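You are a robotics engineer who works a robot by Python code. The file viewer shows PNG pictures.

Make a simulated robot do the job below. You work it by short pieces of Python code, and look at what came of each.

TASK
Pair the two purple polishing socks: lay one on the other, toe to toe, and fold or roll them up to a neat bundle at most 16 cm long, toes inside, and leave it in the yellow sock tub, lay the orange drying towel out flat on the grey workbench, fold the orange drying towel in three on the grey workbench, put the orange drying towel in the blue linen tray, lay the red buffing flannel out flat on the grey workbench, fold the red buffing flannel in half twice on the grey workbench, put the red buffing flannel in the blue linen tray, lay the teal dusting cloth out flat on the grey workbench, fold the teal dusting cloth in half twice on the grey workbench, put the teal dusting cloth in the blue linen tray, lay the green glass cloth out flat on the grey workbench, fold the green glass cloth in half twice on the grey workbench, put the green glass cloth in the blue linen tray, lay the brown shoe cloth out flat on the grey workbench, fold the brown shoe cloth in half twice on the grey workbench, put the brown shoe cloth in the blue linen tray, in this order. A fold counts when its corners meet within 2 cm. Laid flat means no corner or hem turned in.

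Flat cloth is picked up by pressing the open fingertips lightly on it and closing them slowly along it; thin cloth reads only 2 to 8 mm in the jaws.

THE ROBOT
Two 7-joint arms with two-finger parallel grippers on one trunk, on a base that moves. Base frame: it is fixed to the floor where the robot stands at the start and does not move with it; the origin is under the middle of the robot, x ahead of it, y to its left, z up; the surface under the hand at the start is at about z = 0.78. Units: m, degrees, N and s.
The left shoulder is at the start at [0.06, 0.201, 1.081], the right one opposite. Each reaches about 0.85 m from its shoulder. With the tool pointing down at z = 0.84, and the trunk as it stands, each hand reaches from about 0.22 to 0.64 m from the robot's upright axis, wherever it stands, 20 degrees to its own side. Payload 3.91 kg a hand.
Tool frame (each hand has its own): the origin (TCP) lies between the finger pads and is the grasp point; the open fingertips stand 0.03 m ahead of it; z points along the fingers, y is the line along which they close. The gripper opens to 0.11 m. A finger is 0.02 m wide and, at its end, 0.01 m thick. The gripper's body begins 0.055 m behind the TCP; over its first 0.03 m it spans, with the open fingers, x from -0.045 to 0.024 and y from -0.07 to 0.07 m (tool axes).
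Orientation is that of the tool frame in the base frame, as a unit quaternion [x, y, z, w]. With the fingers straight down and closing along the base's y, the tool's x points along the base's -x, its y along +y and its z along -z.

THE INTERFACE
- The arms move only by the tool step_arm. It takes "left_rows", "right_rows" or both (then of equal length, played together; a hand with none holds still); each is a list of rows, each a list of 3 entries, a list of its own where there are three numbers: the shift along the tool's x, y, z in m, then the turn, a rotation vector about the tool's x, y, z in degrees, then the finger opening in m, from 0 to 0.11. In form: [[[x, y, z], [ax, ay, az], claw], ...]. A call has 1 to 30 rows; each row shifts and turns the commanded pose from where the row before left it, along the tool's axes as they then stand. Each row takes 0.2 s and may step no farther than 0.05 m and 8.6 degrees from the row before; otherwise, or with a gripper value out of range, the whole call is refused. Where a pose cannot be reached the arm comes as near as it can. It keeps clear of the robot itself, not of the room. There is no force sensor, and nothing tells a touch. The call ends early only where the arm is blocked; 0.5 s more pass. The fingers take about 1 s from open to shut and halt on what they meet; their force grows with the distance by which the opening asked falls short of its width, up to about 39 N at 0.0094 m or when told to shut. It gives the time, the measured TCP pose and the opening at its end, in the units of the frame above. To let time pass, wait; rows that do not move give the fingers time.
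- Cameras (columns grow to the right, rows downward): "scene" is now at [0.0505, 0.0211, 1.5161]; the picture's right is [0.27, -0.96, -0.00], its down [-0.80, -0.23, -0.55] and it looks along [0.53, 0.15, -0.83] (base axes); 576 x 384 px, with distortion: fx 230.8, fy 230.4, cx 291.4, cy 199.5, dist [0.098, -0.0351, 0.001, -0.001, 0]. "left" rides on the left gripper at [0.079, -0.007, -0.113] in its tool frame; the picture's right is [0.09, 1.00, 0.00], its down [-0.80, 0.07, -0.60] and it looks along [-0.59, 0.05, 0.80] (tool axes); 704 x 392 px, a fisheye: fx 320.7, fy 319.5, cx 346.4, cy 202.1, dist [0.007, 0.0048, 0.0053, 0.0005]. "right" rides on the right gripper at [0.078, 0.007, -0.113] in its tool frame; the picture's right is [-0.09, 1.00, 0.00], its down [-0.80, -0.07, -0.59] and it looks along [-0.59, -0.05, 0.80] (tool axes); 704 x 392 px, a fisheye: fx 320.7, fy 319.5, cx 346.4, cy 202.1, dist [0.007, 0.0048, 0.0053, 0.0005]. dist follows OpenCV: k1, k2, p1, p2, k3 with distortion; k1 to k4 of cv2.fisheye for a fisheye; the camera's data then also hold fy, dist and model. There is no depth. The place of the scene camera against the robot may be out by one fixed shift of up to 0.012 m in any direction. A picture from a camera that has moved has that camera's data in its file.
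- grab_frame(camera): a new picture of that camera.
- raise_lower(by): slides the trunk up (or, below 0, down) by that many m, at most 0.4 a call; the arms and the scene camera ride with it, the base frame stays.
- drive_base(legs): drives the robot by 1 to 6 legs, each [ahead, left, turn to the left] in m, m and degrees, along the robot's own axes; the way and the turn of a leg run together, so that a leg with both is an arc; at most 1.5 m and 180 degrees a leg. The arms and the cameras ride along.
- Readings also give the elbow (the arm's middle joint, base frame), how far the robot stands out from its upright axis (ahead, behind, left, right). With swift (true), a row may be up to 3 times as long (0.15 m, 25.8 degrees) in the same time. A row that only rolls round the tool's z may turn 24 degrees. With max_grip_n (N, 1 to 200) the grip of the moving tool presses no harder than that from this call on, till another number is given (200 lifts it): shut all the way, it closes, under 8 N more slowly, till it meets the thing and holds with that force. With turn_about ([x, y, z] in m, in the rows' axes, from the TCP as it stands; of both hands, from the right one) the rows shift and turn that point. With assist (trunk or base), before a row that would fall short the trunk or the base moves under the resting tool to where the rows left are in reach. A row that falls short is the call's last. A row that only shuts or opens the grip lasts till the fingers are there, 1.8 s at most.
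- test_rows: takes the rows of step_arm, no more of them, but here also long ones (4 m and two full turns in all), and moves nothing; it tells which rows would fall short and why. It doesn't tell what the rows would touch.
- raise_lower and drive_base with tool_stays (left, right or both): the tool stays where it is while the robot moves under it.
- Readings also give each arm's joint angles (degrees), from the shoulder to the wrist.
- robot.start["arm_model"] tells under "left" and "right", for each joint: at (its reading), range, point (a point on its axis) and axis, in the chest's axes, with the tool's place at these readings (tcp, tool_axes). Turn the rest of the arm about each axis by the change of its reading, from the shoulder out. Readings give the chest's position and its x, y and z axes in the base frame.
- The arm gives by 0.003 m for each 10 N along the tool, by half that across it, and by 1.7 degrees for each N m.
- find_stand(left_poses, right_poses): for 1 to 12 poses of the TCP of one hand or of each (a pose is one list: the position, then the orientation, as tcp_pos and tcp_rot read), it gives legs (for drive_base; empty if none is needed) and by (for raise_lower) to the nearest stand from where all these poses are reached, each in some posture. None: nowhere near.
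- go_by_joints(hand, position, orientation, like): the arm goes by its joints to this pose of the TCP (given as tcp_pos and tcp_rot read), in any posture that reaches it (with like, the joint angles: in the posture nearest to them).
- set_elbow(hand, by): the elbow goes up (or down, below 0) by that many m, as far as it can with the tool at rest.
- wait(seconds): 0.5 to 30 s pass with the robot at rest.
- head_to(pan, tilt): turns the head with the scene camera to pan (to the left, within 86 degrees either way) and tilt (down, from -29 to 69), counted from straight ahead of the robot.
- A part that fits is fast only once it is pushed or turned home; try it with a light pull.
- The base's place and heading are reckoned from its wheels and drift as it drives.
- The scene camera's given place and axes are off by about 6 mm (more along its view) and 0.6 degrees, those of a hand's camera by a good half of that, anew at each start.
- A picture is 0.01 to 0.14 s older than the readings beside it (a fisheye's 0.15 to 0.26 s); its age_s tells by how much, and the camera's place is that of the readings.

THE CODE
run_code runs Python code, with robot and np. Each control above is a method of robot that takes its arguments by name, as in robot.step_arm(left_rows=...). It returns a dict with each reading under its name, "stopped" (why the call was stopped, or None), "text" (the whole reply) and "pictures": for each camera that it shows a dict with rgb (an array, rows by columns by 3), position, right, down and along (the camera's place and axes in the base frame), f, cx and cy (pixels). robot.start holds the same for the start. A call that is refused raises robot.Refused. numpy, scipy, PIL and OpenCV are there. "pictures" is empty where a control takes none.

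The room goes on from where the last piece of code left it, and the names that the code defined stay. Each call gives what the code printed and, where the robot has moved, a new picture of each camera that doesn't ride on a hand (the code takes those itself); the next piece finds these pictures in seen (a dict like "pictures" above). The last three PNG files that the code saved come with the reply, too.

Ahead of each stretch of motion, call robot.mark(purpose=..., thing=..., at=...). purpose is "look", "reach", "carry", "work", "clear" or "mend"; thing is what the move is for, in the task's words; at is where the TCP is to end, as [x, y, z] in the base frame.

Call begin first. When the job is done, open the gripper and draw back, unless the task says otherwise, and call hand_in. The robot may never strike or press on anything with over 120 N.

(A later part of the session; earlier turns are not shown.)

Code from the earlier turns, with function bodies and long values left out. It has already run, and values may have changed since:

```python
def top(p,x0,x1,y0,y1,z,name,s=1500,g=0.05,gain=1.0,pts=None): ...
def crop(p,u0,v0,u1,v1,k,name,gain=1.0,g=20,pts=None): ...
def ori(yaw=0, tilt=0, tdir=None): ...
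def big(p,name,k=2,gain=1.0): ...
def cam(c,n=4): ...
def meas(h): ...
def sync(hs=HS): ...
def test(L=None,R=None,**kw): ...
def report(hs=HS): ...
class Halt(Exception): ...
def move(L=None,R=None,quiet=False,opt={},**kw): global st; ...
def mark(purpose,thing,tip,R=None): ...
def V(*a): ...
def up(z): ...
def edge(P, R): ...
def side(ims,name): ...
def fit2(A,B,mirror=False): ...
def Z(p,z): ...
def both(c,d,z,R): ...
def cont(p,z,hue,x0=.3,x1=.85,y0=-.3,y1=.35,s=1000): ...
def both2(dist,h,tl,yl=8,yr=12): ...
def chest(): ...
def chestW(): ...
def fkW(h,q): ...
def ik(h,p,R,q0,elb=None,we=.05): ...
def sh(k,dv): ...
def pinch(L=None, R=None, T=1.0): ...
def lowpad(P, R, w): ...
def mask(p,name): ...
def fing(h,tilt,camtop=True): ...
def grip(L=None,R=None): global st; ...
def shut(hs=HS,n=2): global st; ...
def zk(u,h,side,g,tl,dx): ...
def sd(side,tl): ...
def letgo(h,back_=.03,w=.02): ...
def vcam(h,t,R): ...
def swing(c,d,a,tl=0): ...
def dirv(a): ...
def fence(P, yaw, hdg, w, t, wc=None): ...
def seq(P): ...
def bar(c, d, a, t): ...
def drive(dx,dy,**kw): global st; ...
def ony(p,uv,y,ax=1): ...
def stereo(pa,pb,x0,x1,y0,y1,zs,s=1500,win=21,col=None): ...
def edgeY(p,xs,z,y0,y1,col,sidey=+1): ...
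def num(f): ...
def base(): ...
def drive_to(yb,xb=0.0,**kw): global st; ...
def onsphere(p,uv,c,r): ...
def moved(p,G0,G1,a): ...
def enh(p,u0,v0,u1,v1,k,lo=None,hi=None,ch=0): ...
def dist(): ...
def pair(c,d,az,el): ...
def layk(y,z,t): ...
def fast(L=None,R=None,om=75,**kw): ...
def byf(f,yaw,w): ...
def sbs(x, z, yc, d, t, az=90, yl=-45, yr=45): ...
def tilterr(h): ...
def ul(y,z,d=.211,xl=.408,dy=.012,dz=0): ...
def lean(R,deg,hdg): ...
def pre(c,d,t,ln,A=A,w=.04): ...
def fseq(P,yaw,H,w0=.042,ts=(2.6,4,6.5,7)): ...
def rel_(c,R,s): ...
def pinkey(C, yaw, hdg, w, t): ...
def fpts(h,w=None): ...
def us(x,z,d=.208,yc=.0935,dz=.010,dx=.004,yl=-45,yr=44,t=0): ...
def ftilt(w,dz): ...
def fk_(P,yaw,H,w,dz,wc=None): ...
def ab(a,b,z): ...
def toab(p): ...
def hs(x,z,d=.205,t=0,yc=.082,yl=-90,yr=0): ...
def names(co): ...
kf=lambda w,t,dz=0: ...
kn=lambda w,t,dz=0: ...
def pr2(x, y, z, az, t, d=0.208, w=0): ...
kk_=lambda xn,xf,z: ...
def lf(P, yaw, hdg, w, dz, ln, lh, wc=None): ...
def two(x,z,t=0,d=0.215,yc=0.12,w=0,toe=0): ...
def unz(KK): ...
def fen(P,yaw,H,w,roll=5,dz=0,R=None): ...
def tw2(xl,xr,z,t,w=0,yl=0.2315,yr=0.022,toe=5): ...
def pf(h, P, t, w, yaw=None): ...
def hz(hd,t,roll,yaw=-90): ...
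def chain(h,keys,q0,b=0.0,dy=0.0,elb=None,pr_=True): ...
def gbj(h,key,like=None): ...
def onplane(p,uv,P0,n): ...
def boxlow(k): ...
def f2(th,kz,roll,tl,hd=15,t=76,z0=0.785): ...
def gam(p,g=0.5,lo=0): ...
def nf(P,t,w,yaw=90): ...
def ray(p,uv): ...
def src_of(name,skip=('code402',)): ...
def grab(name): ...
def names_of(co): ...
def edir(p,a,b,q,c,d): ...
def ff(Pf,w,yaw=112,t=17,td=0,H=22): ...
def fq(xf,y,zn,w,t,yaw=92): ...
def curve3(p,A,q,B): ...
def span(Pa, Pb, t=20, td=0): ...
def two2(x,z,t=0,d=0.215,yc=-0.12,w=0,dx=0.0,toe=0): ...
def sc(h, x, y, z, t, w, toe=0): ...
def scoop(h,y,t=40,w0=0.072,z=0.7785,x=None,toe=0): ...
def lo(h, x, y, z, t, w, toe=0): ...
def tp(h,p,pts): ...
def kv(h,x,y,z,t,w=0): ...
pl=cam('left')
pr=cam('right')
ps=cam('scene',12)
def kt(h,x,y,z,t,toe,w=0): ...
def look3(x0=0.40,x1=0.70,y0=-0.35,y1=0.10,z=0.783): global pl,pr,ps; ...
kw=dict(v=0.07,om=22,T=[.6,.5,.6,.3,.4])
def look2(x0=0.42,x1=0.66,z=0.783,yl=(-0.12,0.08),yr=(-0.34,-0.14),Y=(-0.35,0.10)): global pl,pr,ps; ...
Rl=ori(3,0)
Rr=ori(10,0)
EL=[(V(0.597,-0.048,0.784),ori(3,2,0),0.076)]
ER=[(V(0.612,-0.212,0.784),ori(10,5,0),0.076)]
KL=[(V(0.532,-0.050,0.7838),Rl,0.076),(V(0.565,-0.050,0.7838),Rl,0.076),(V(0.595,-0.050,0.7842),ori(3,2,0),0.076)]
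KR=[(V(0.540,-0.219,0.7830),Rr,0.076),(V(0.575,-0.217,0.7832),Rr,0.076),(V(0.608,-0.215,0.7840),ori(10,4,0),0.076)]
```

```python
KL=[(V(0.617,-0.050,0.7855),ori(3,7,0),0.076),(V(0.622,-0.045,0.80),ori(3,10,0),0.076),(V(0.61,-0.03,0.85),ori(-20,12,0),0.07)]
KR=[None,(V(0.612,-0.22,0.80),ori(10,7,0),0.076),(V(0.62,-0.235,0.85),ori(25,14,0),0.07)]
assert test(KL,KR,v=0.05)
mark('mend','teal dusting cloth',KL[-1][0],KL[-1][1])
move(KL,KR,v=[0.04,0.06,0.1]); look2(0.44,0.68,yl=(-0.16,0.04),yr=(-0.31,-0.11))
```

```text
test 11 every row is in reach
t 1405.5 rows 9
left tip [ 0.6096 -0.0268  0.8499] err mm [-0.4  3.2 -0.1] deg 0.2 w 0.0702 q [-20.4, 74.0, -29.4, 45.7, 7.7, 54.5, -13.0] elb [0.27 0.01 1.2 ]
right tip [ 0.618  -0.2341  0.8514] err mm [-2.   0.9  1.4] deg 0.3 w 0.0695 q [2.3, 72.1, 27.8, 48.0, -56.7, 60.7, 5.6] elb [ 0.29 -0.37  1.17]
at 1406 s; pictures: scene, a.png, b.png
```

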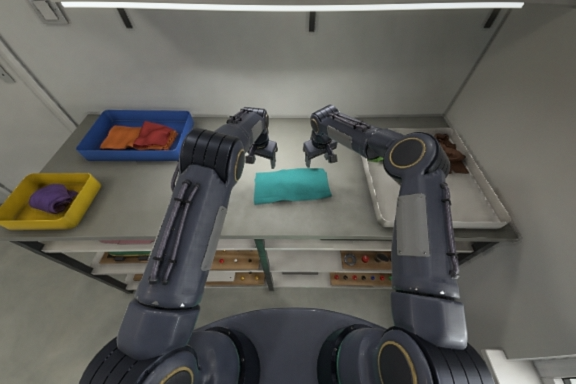

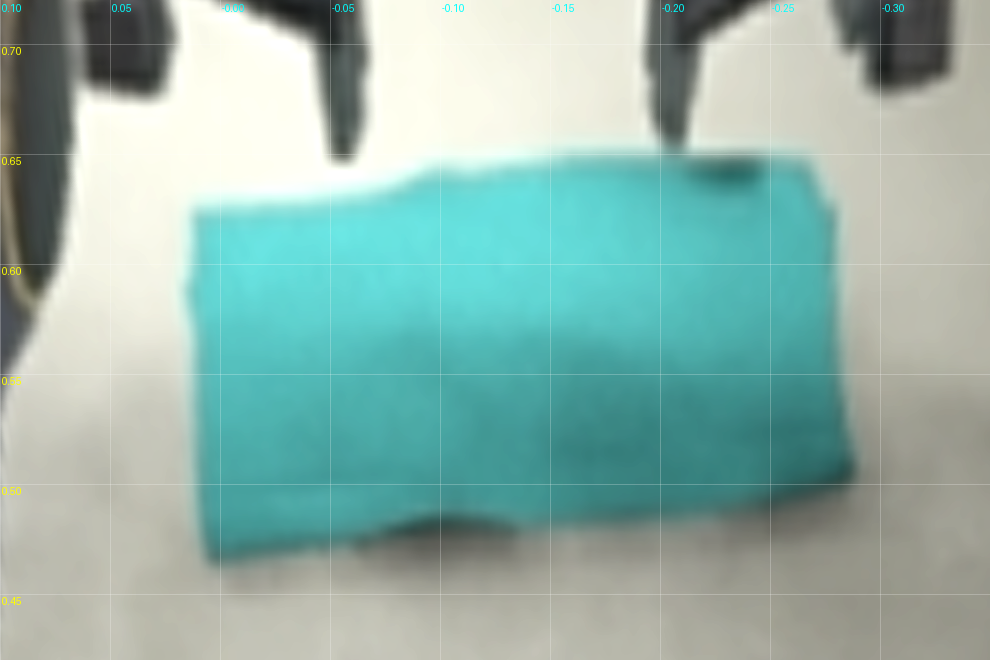

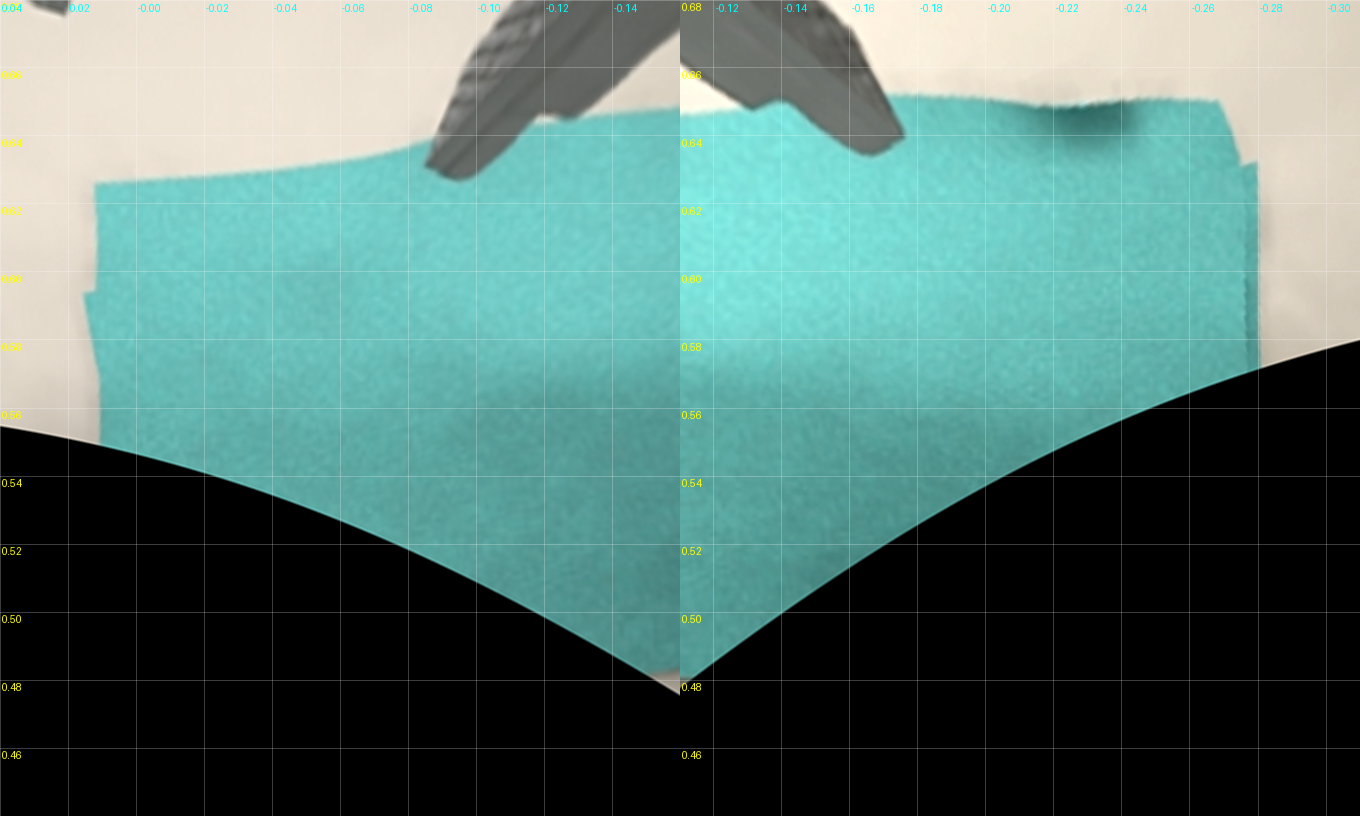

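```python
Rl=ori(8,14,0); Rr=ori(-1,18,0)
Pl=V(0.626,-0.050,0.778); Pr=V(0.644,-0.217,0.7775)
KL=[(edge(Pl+up(0.035),Rl),Rl,0.076),(edge(Pl+up(0.009),Rl),Rl,0.076)]
KR=[(edge(Pr+up(0.035),Rr),Rr,0.076),(edge(Pr+up(0.009),Rr),Rr,0.076)]
assert test(KL+[(edge(Pl,Rl),Rl,0.076)],KR+[(edge(Pr,Rr),Rr,0.076)],v=0.08)
mark('mend','teal dusting cloth',edge(Pl,Rl),Rl)
move(KL,KR,v=0.08); look3()
```

```text
test 8 every row is in reach
t 1408.0 rows 7
left tip [ 0.635  -0.0474  0.7894] err mm [-0.6  1.2  0. ] deg 0.2 w 0.0752 q [-18.1, 85.9, -33.2, 33.0, 12.6, 53.9, 16.4] elb [ 0.29 -0.01  1.14]
right tip [ 0.6516 -0.2154  0.791 ] err mm [-1.9  1.8  1.4] deg 0.4 w 0.0754 q [-0.7, 82.8, 22.5, 36.2, -54.7, 54.0, 28.8] elb [ 0.31 -0.33  1.12]
at 1408 s; pictures: scene, a.png, b.png, c.png
```

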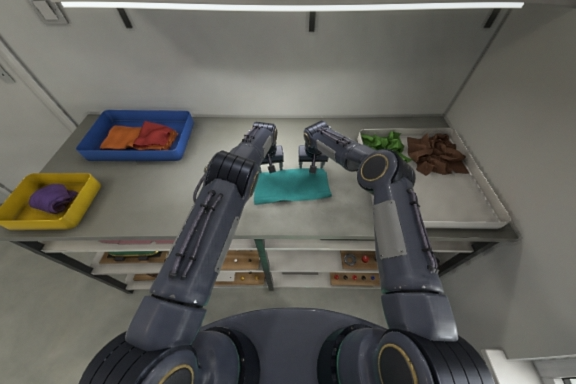

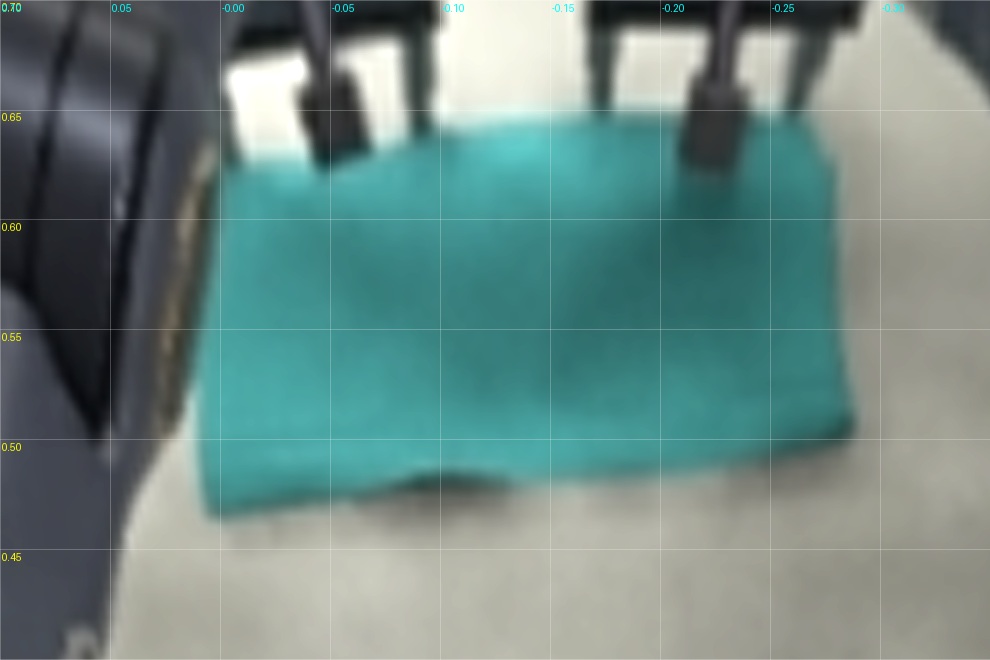

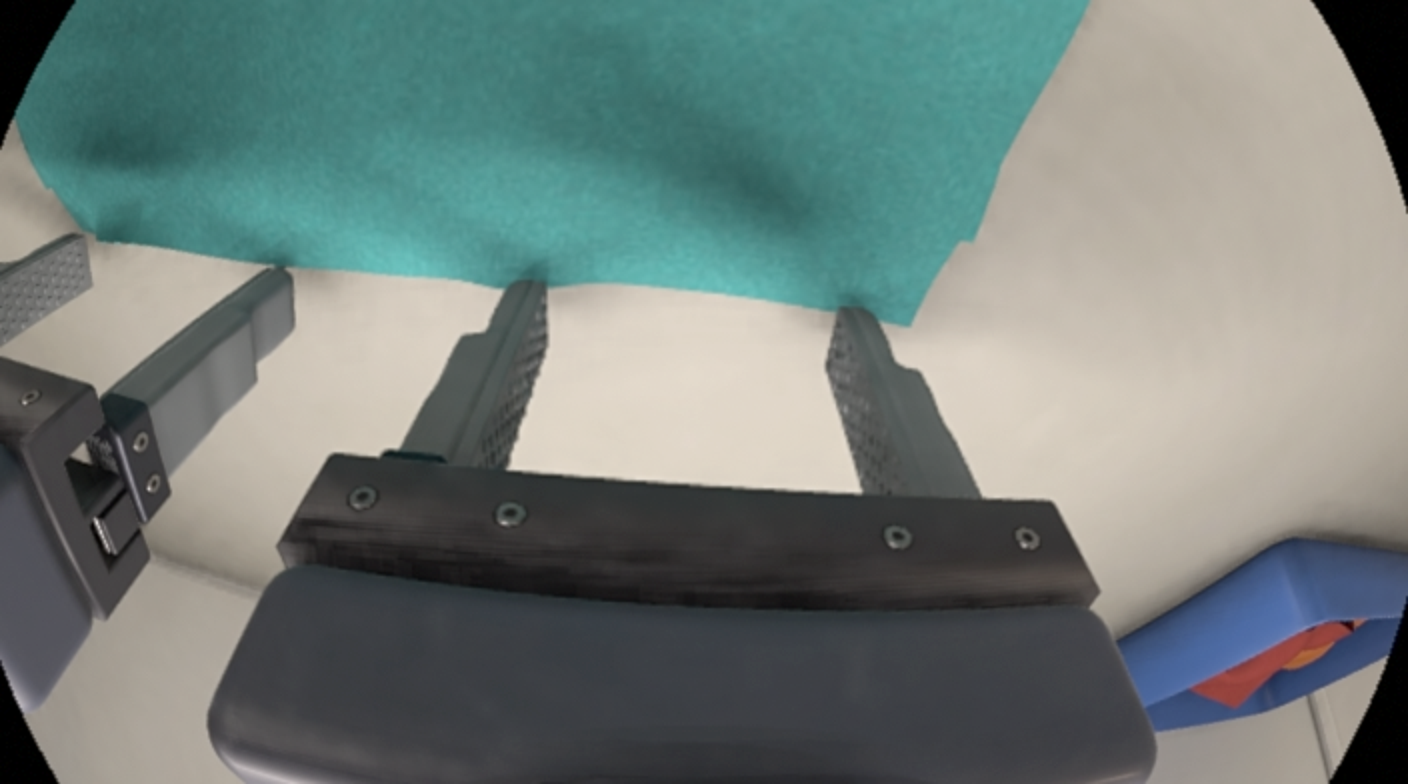

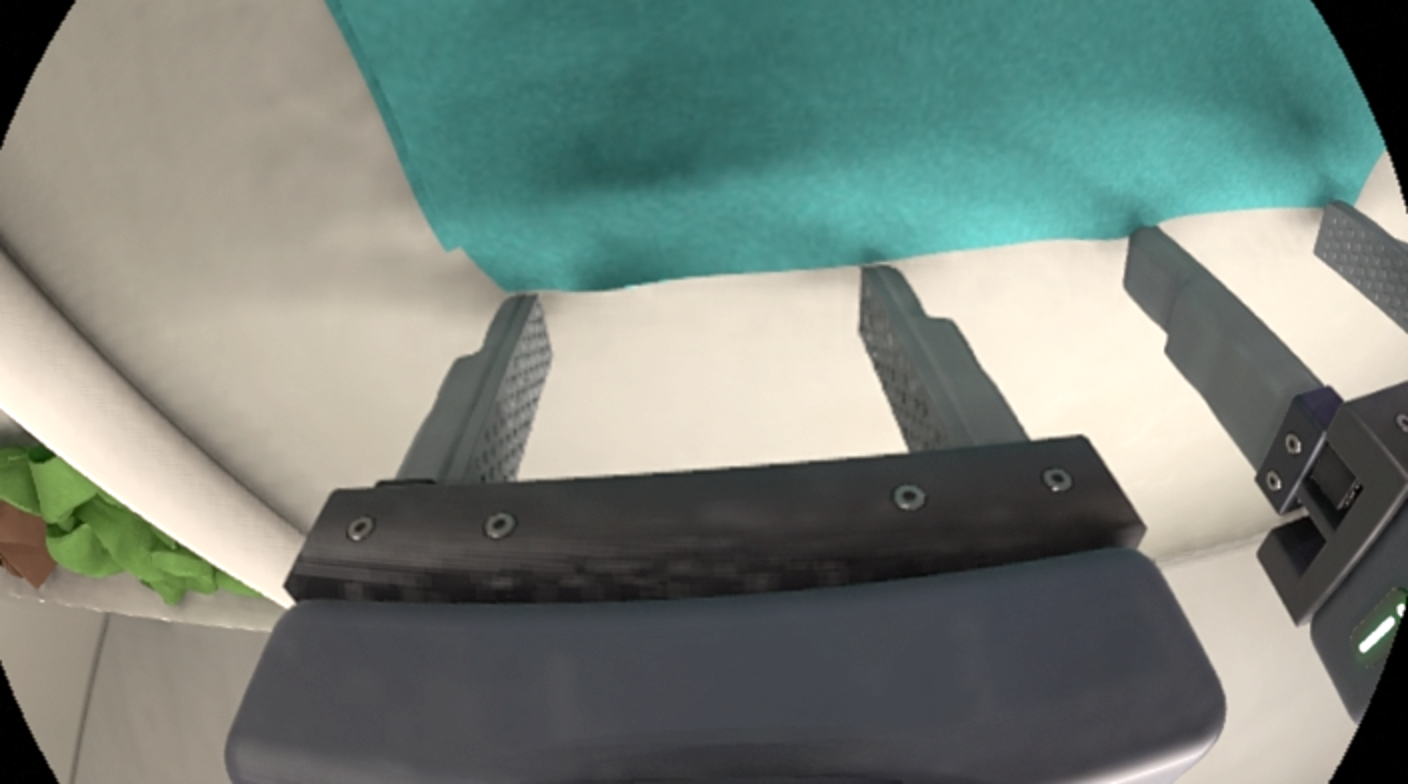

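```python
Pl=V(0.626,-0.050,0.7775); Pr=V(0.642,-0.217,0.7765)
Rr2=ori(7,16,0)
KL=[(edge(Pl,Rl),Rl,0.076),None,(edge(Pl+V(-0.025,0,0),Rl),Rl,0.076)]
KR=[(edge(Pr,Rr),Rr,0.076),None,(edge(Pr+V(-0.020,-0.005,0),Rr2),Rr2,0.076)]
mark('mend','teal dusting cloth',KL[-1][0],Rl)
move(KL,KR,v=0.03,T=[.3,.2,1.0]); look3()
```

```text
t 1410.2 rows 9
left tip [ 0.6122 -0.0456  0.7854] err mm [1.6 3.  5.5] deg 0.7 w 0.0751 q [-21.3, 82.0, -32.9, 44.8, 12.4, 46.7, 15.6] elb [ 0.28 -0.02  1.17]
right tip [ 0.6317 -0.2186  0.7831] err mm [0.2 2.2 3.9] deg 1.0 w 0.0755 q [0.9, 80.5, 22.7, 42.4, -55.0, 52.8, 23.5] elb [ 0.3  -0.35  1.13]
at 1410 s; pictures: scene, a.png, b.png, c.png
```

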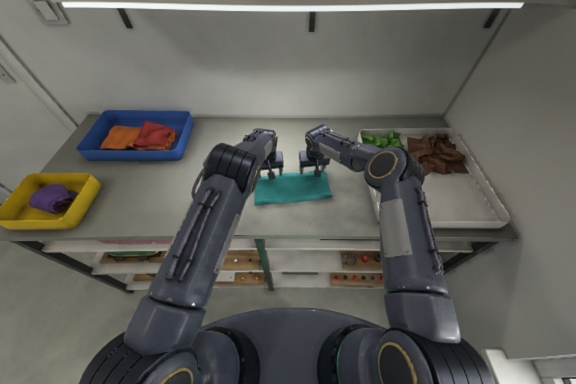

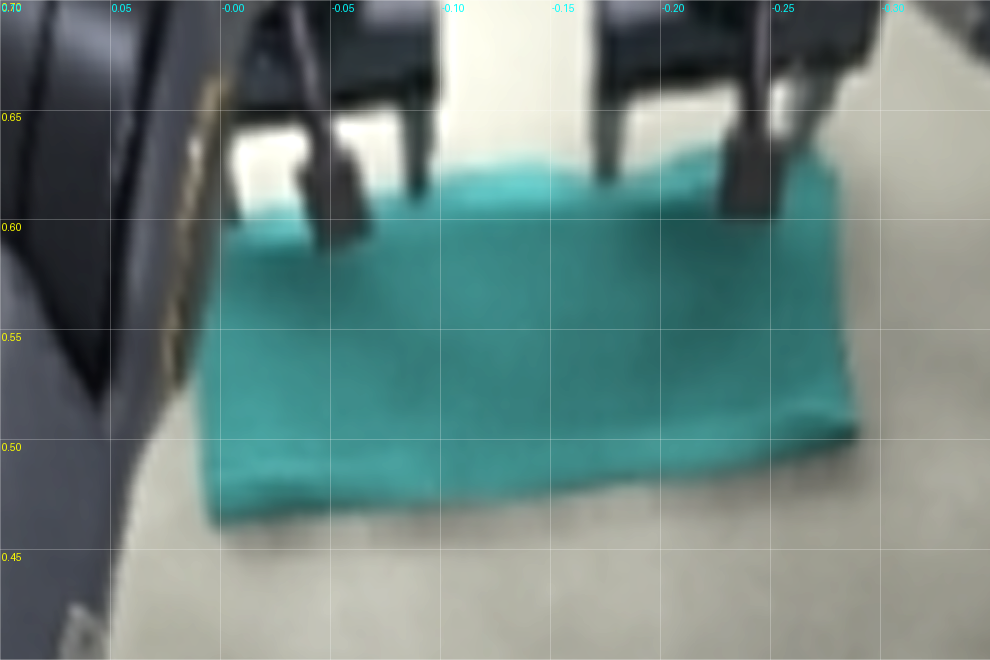

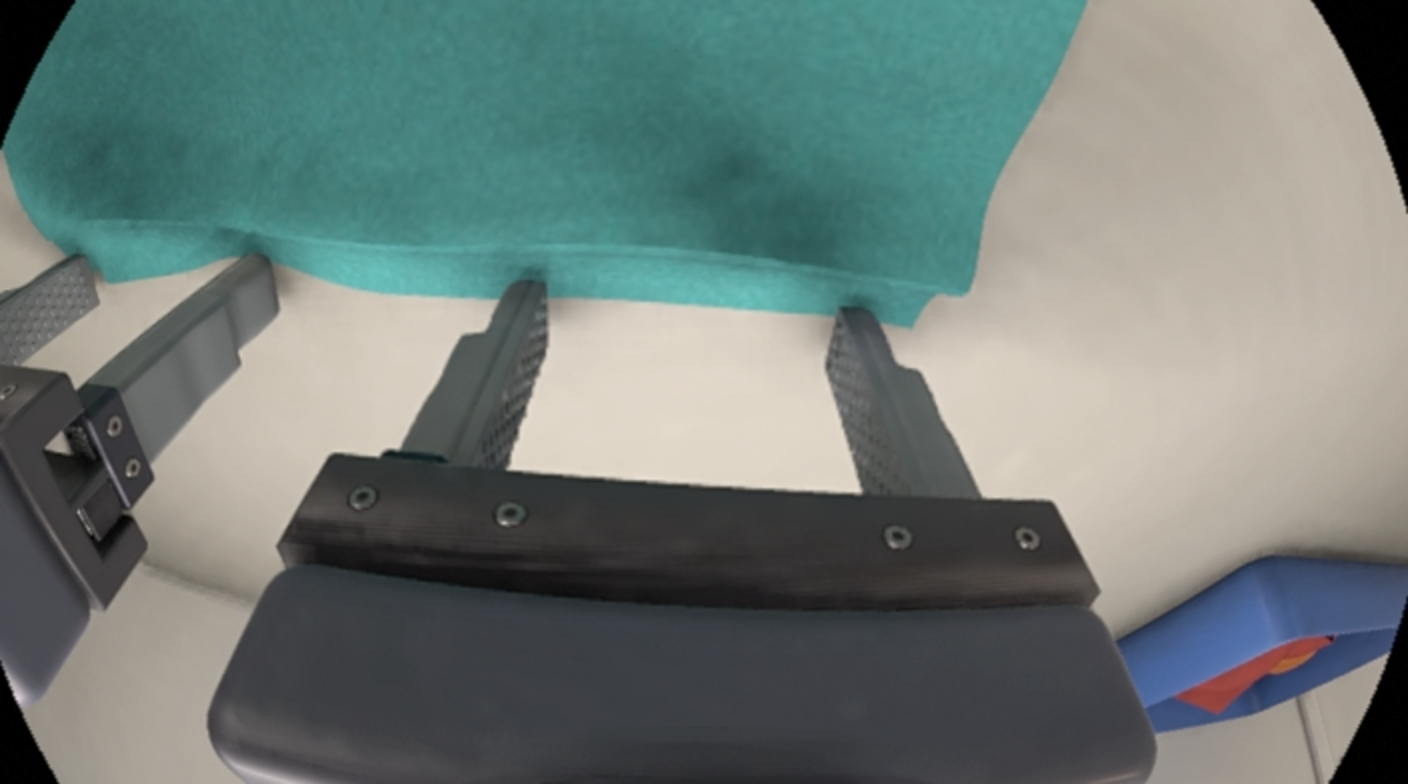

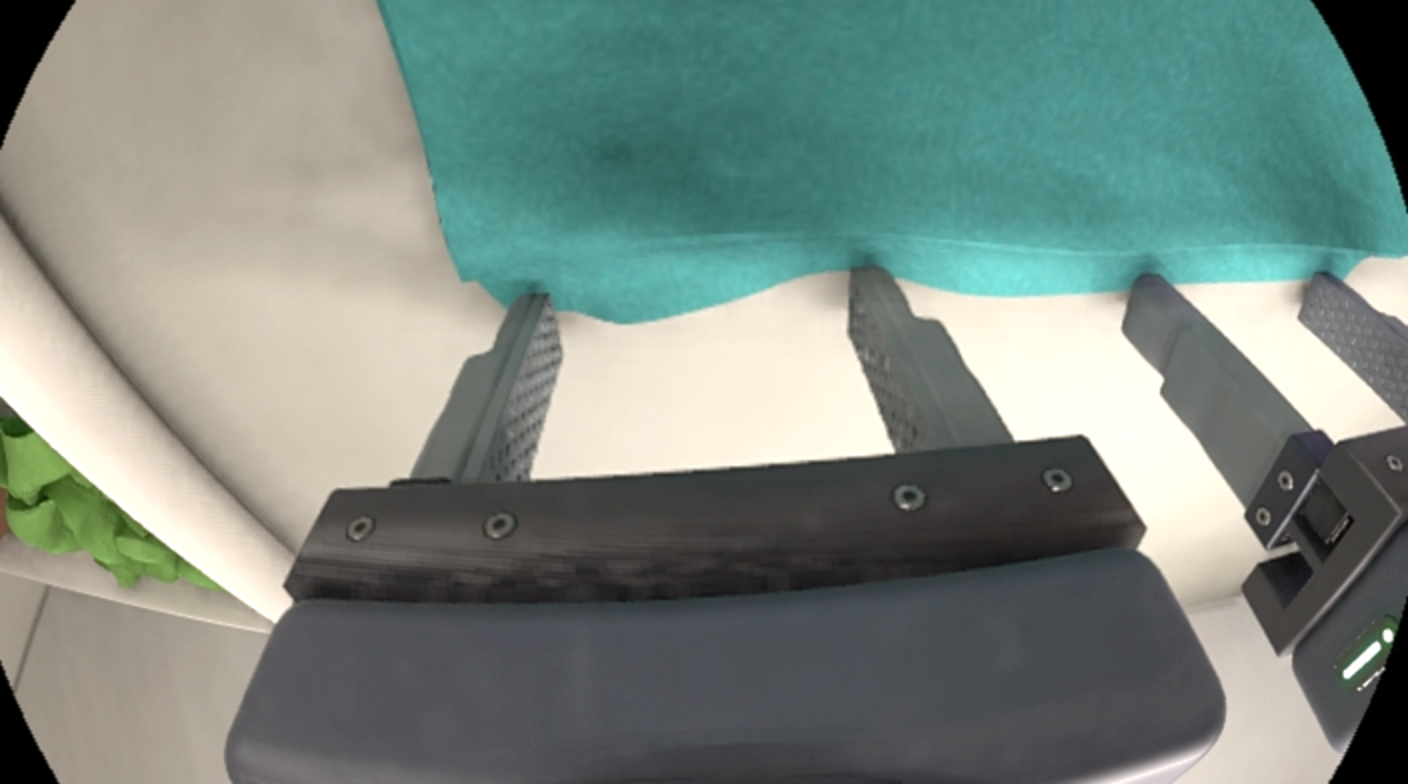

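```python
def e4(P,yaw,t,w=0.076):
    R=ori(yaw,t,0); return (edge(P,R),R,w)
KL=[e4(V(0.601,-0.050,0.7865),8,11),e4(V(0.575,-0.050,0.7865),7,5),e4(V(0.55,-0.050,0.7865),6,3)]
KR=[e4(V(0.622,-0.222,0.7855),7,13),e4(V(0.595,-0.222,0.7855),7,7),e4(V(0.568,-0.222,0.7855),7,3)]
assert test(KL,KR,v=0.04)
mark('mend','teal dusting cloth',KL[-1][0],KL[-1][1])
move(KL,KR,v=0.04); look3()
```

```text
test 9 every row is in reach
t 1412.4 rows 9
left tip [ 0.5615 -0.0448  0.7884] err mm [1.6 4.1 1.3] deg 0.5 w 0.0752 q [-21.7, 78.8, -30.7, 48.8, 12.0, 56.4, 12.8] elb [ 0.28 -0.01  1.18]
right tip [ 0.578  -0.2193  0.7869] err mm [0.1 1.5 0.9] deg 0.4 w 0.0754 q [1.8, 79.0, 26.0, 44.2, -51.3, 66.1, 21.2] elb [ 0.3  -0.36  1.13]
at 1412 s; pictures: scene, a.png, b.png, c.png
```

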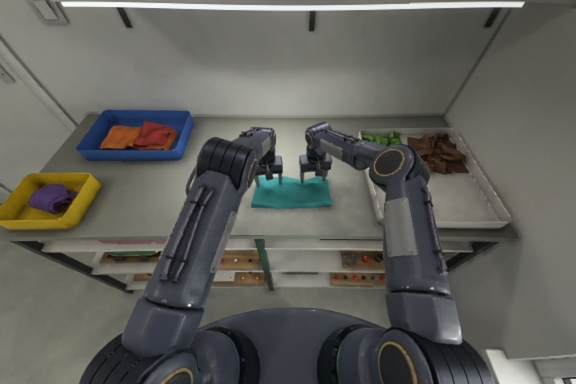

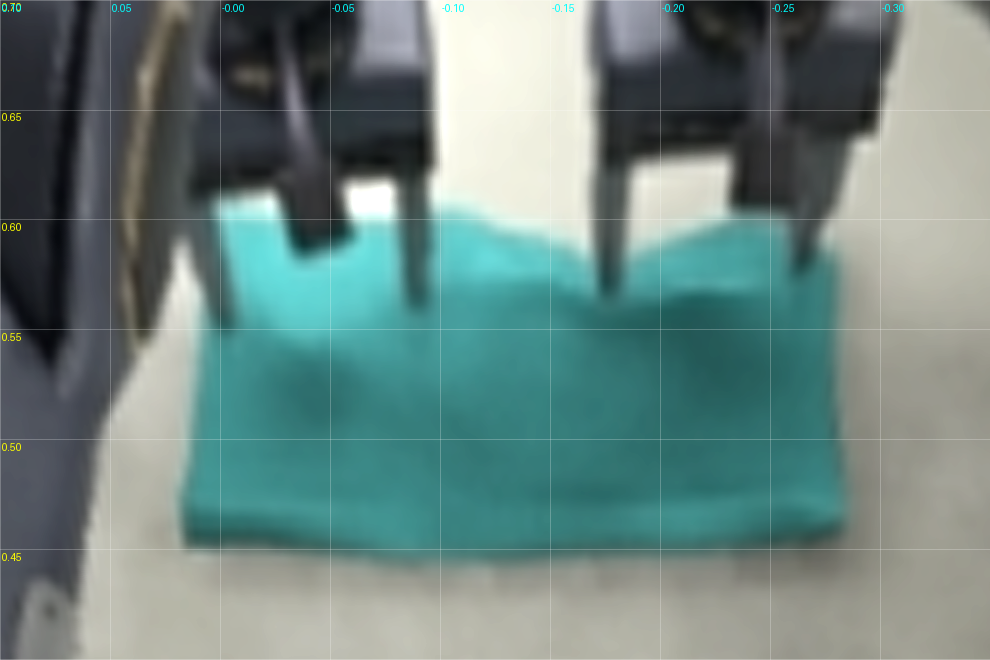

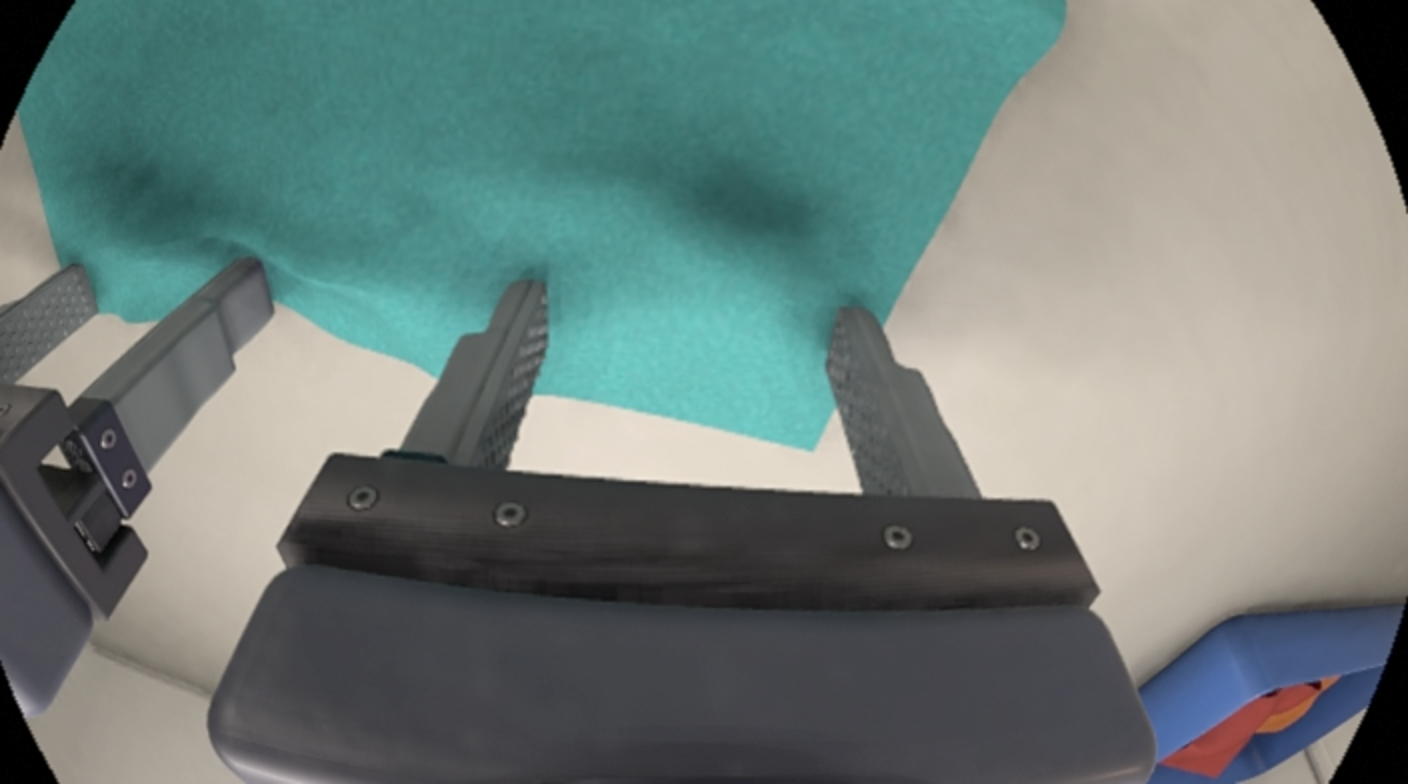

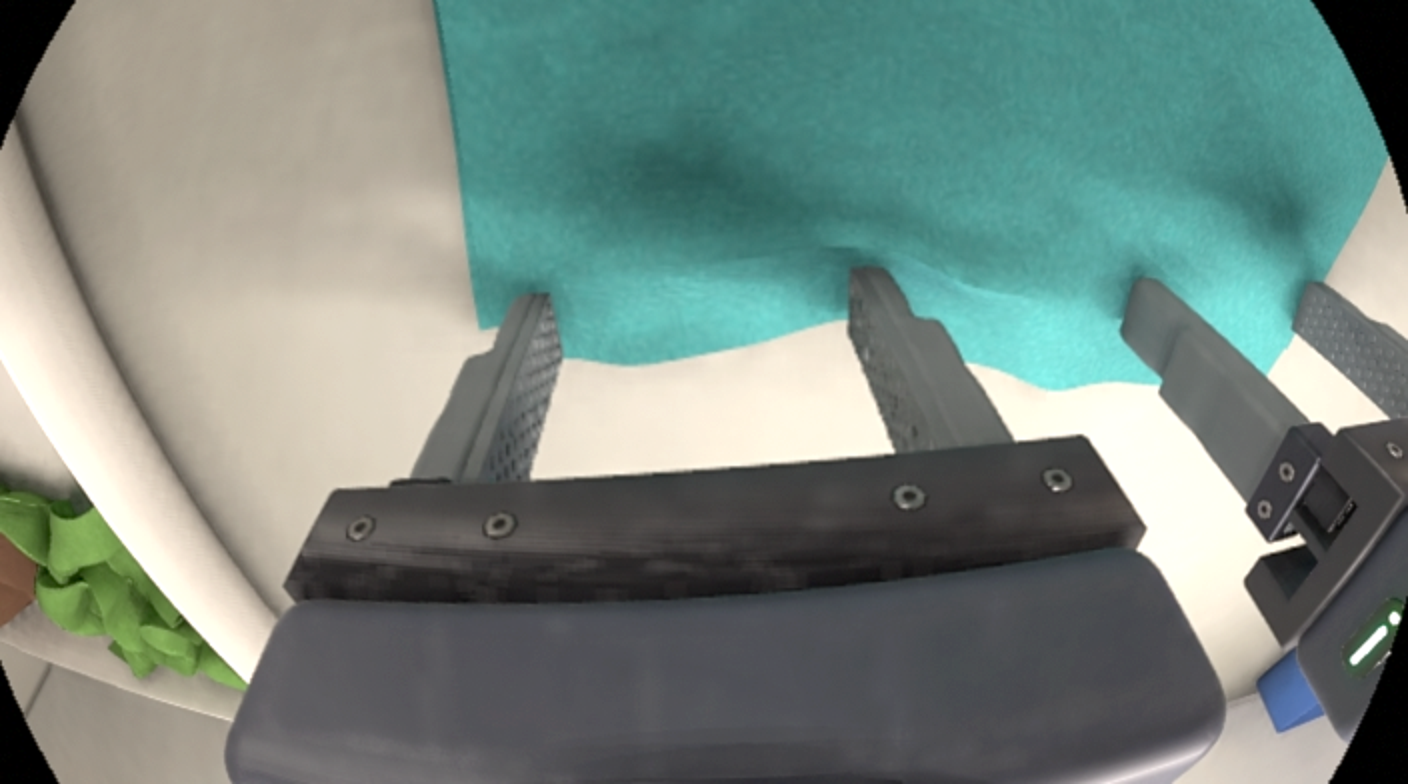

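```python
KL=[(V(0.562,-0.047,0.805),ori(3,3,0),0.076),(V(0.575,-0.02,0.83),ori(-45,3,0),0.065),kv('l',0.585,-0.010,0.822,2,0.05)]
KR=[(V(0.579,-0.223,0.805),ori(10,3,0),0.076),(V(0.58,-0.245,0.83),ori(50,3,0),0.065),kv('r',0.585,-0.255,0.822,2,0.05)]
assert test(KL,KR,v=0.08,om=40)
mark('mend','teal dusting cloth',KL[-1][0],KL[-1][1])
move(KL,KR,v=0.08,om=40); look2(0.42,0.66)
```

```text
test 17 every row is in reach
t 1417.5 rows 17
left tip [ 0.5849 -0.0074  0.8229] err mm [-0.1  2.6  0.9] deg 0.4 w 0.0502 q [-12.2, 76.2, -15.5, 39.7, -5.7, 65.0, -79.9] elb [0.29 0.04 1.18]
right tip [ 0.5846 -0.2522  0.8237] err mm [-0.4  2.8  1.7] deg 0.3 w 0.0494 q [6.2, 77.2, 35.3, 42.5, -58.0, 73.3, -64.4] elb [ 0.3  -0.38  1.14]
at 1418 s; pictures: scene, a.png, b.png
```

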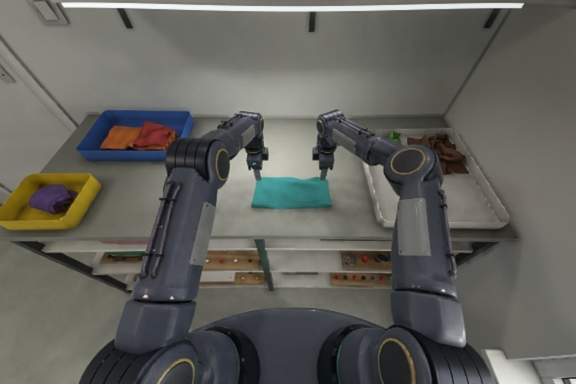

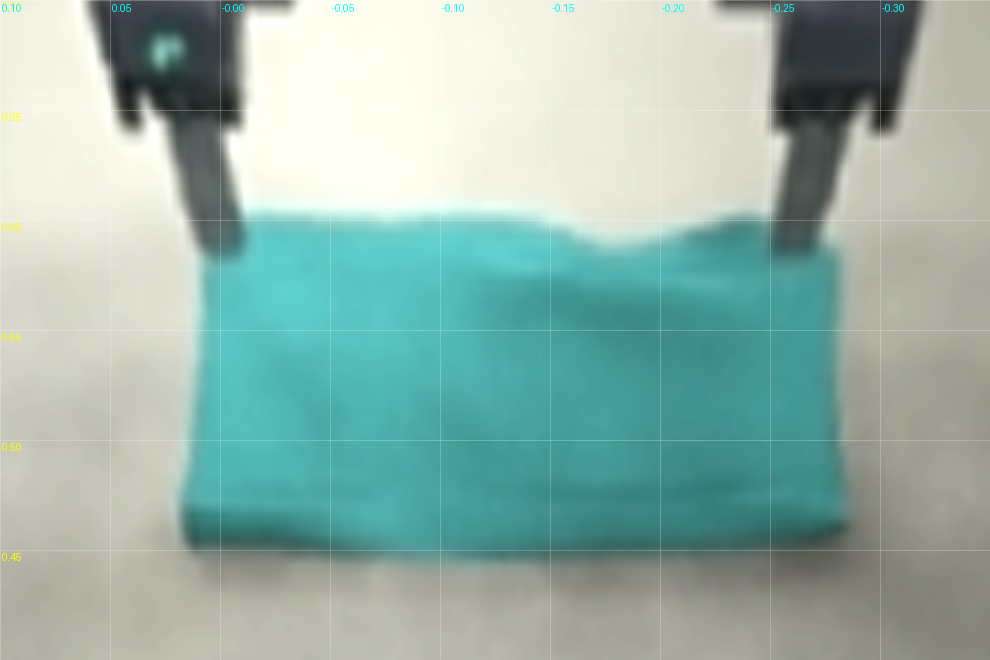

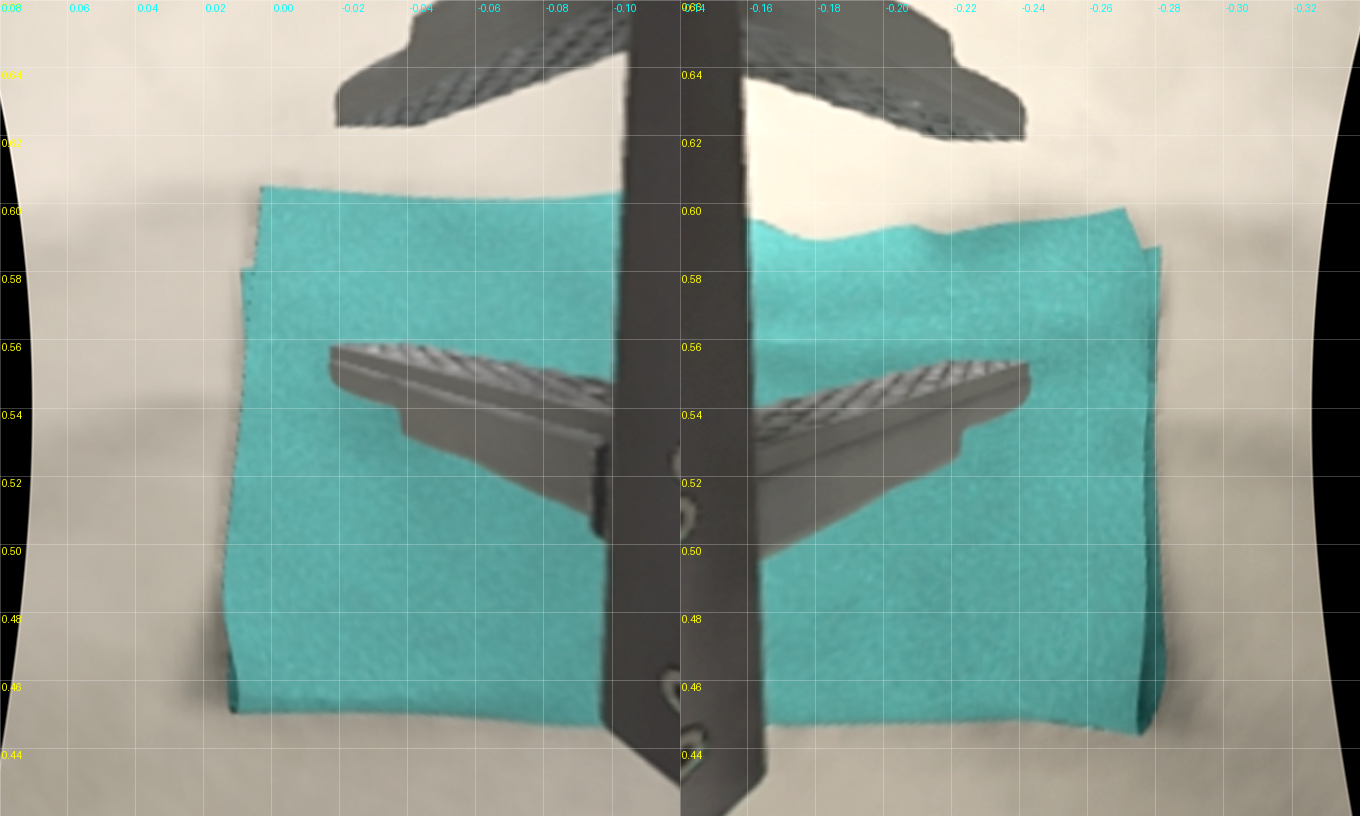

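```python
def nfk(h,y,n,f):
    N=V(n[0],y,n[1]);F=V(f[0],y,f[1])
    return span(N,F,0) if h=='l' else span(F,N,0)
yl,yr=-0.013,-0.257
KL=[nfk('l',yl,(0.556,0.790),(0.598,0.7887)),nfk('l',yl,(0.556,0.7795),(0.598,0.778)),None,nfk('l',yl,(0.556,0.7795),(0.584,0.778))]
KR=[nfk('r',yr,(0.552,0.790),(0.591,0.7887)),nfk('r',yr,(0.552,0.779),(0.591,0.7775)),None,nfk('r',yr,(0.552,0.779),(0.582,0.7775))]
kw=dict(v=0.06,T=[.4,.4,.2,.9])
assert test(KL,KR,**kw)
mark('mend','teal dusting cloth',KL[-1][0],KL[-1][1])
move(KL,KR,**kw)
def zoom2(k=5):
    global pl,pr
    pl=cam('left'); pr=cam('right')
    crop(gam(pl,0.8),230,60,470,230,k,'a.png',g=0,gain=1.1); crop(gam(pr,0.8),230,60,470,230,k,'b.png',g=0,gain=1.4)
zoom2()
```

```text
test 12 every row is in reach
t 1420.8 rows 12
left tip [ 0.5729 -0.01    0.7811] err mm [2.9 3.  2.4] deg 0.6 w 0.0279 q [-10.2, 82.5, -14.6, 33.8, -5.4, 69.2, -80.1] elb [0.3  0.04 1.14]
right tip [ 0.5672 -0.2554  0.7815] err mm [0.2 1.6 3.3] deg 0.9 w 0.0281 q [6.8, 81.6, 34.1, 40.0, -56.7, 74.2, -66.0] elb [ 0.3  -0.38  1.11]
at 1421 s; pictures: scene, a.png, b.png
```

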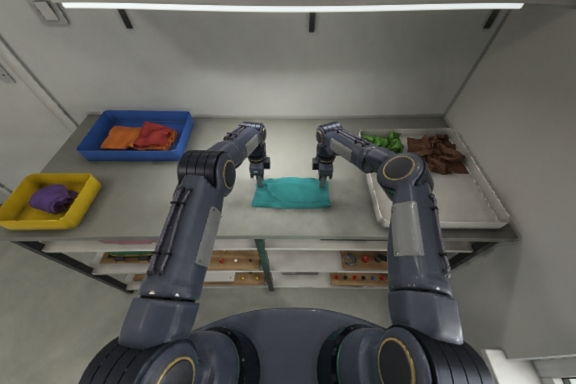

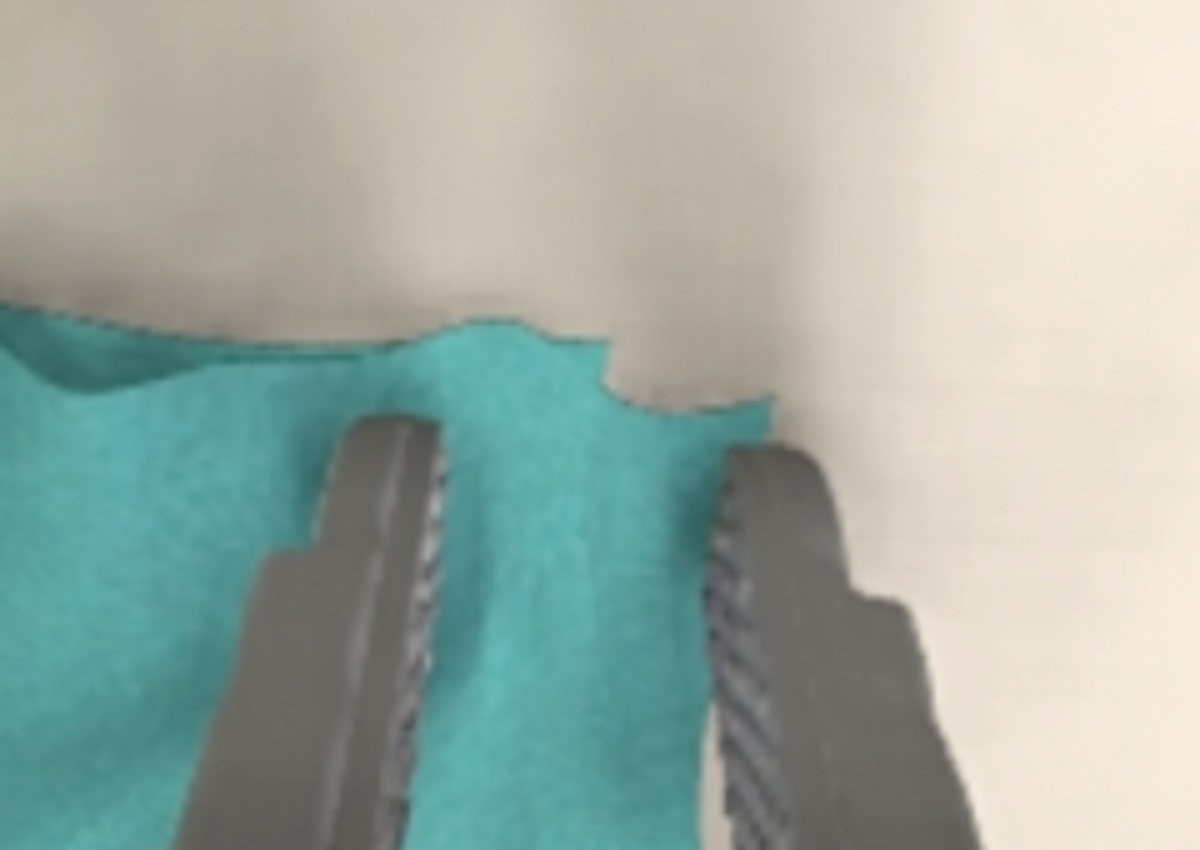

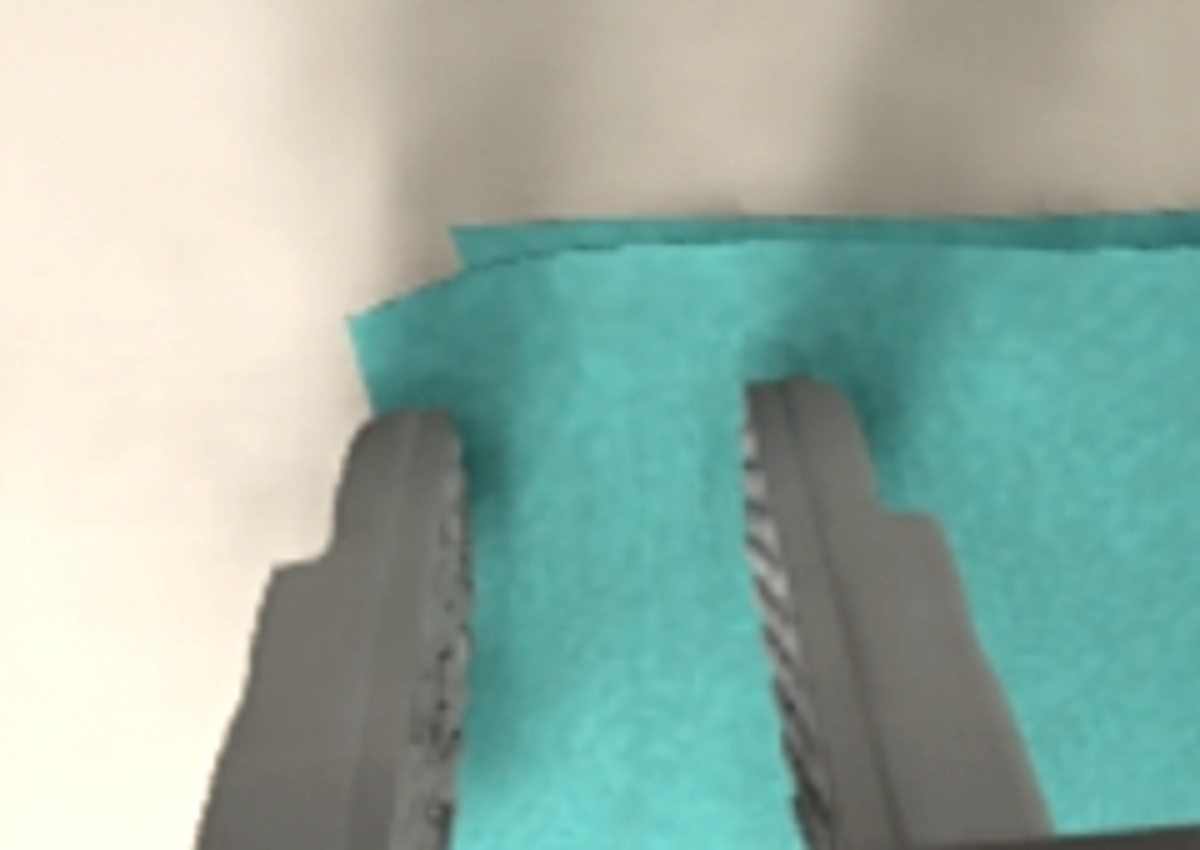

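```python
look2(0.42,0.64,z=0.782,yl=(-0.12,0.06),yr=(-0.32,-0.14)); big(gam(pl,0.8),'c.png',2)
```

```text
at 1421 s; pictures: a.png, b.png, c.png
```

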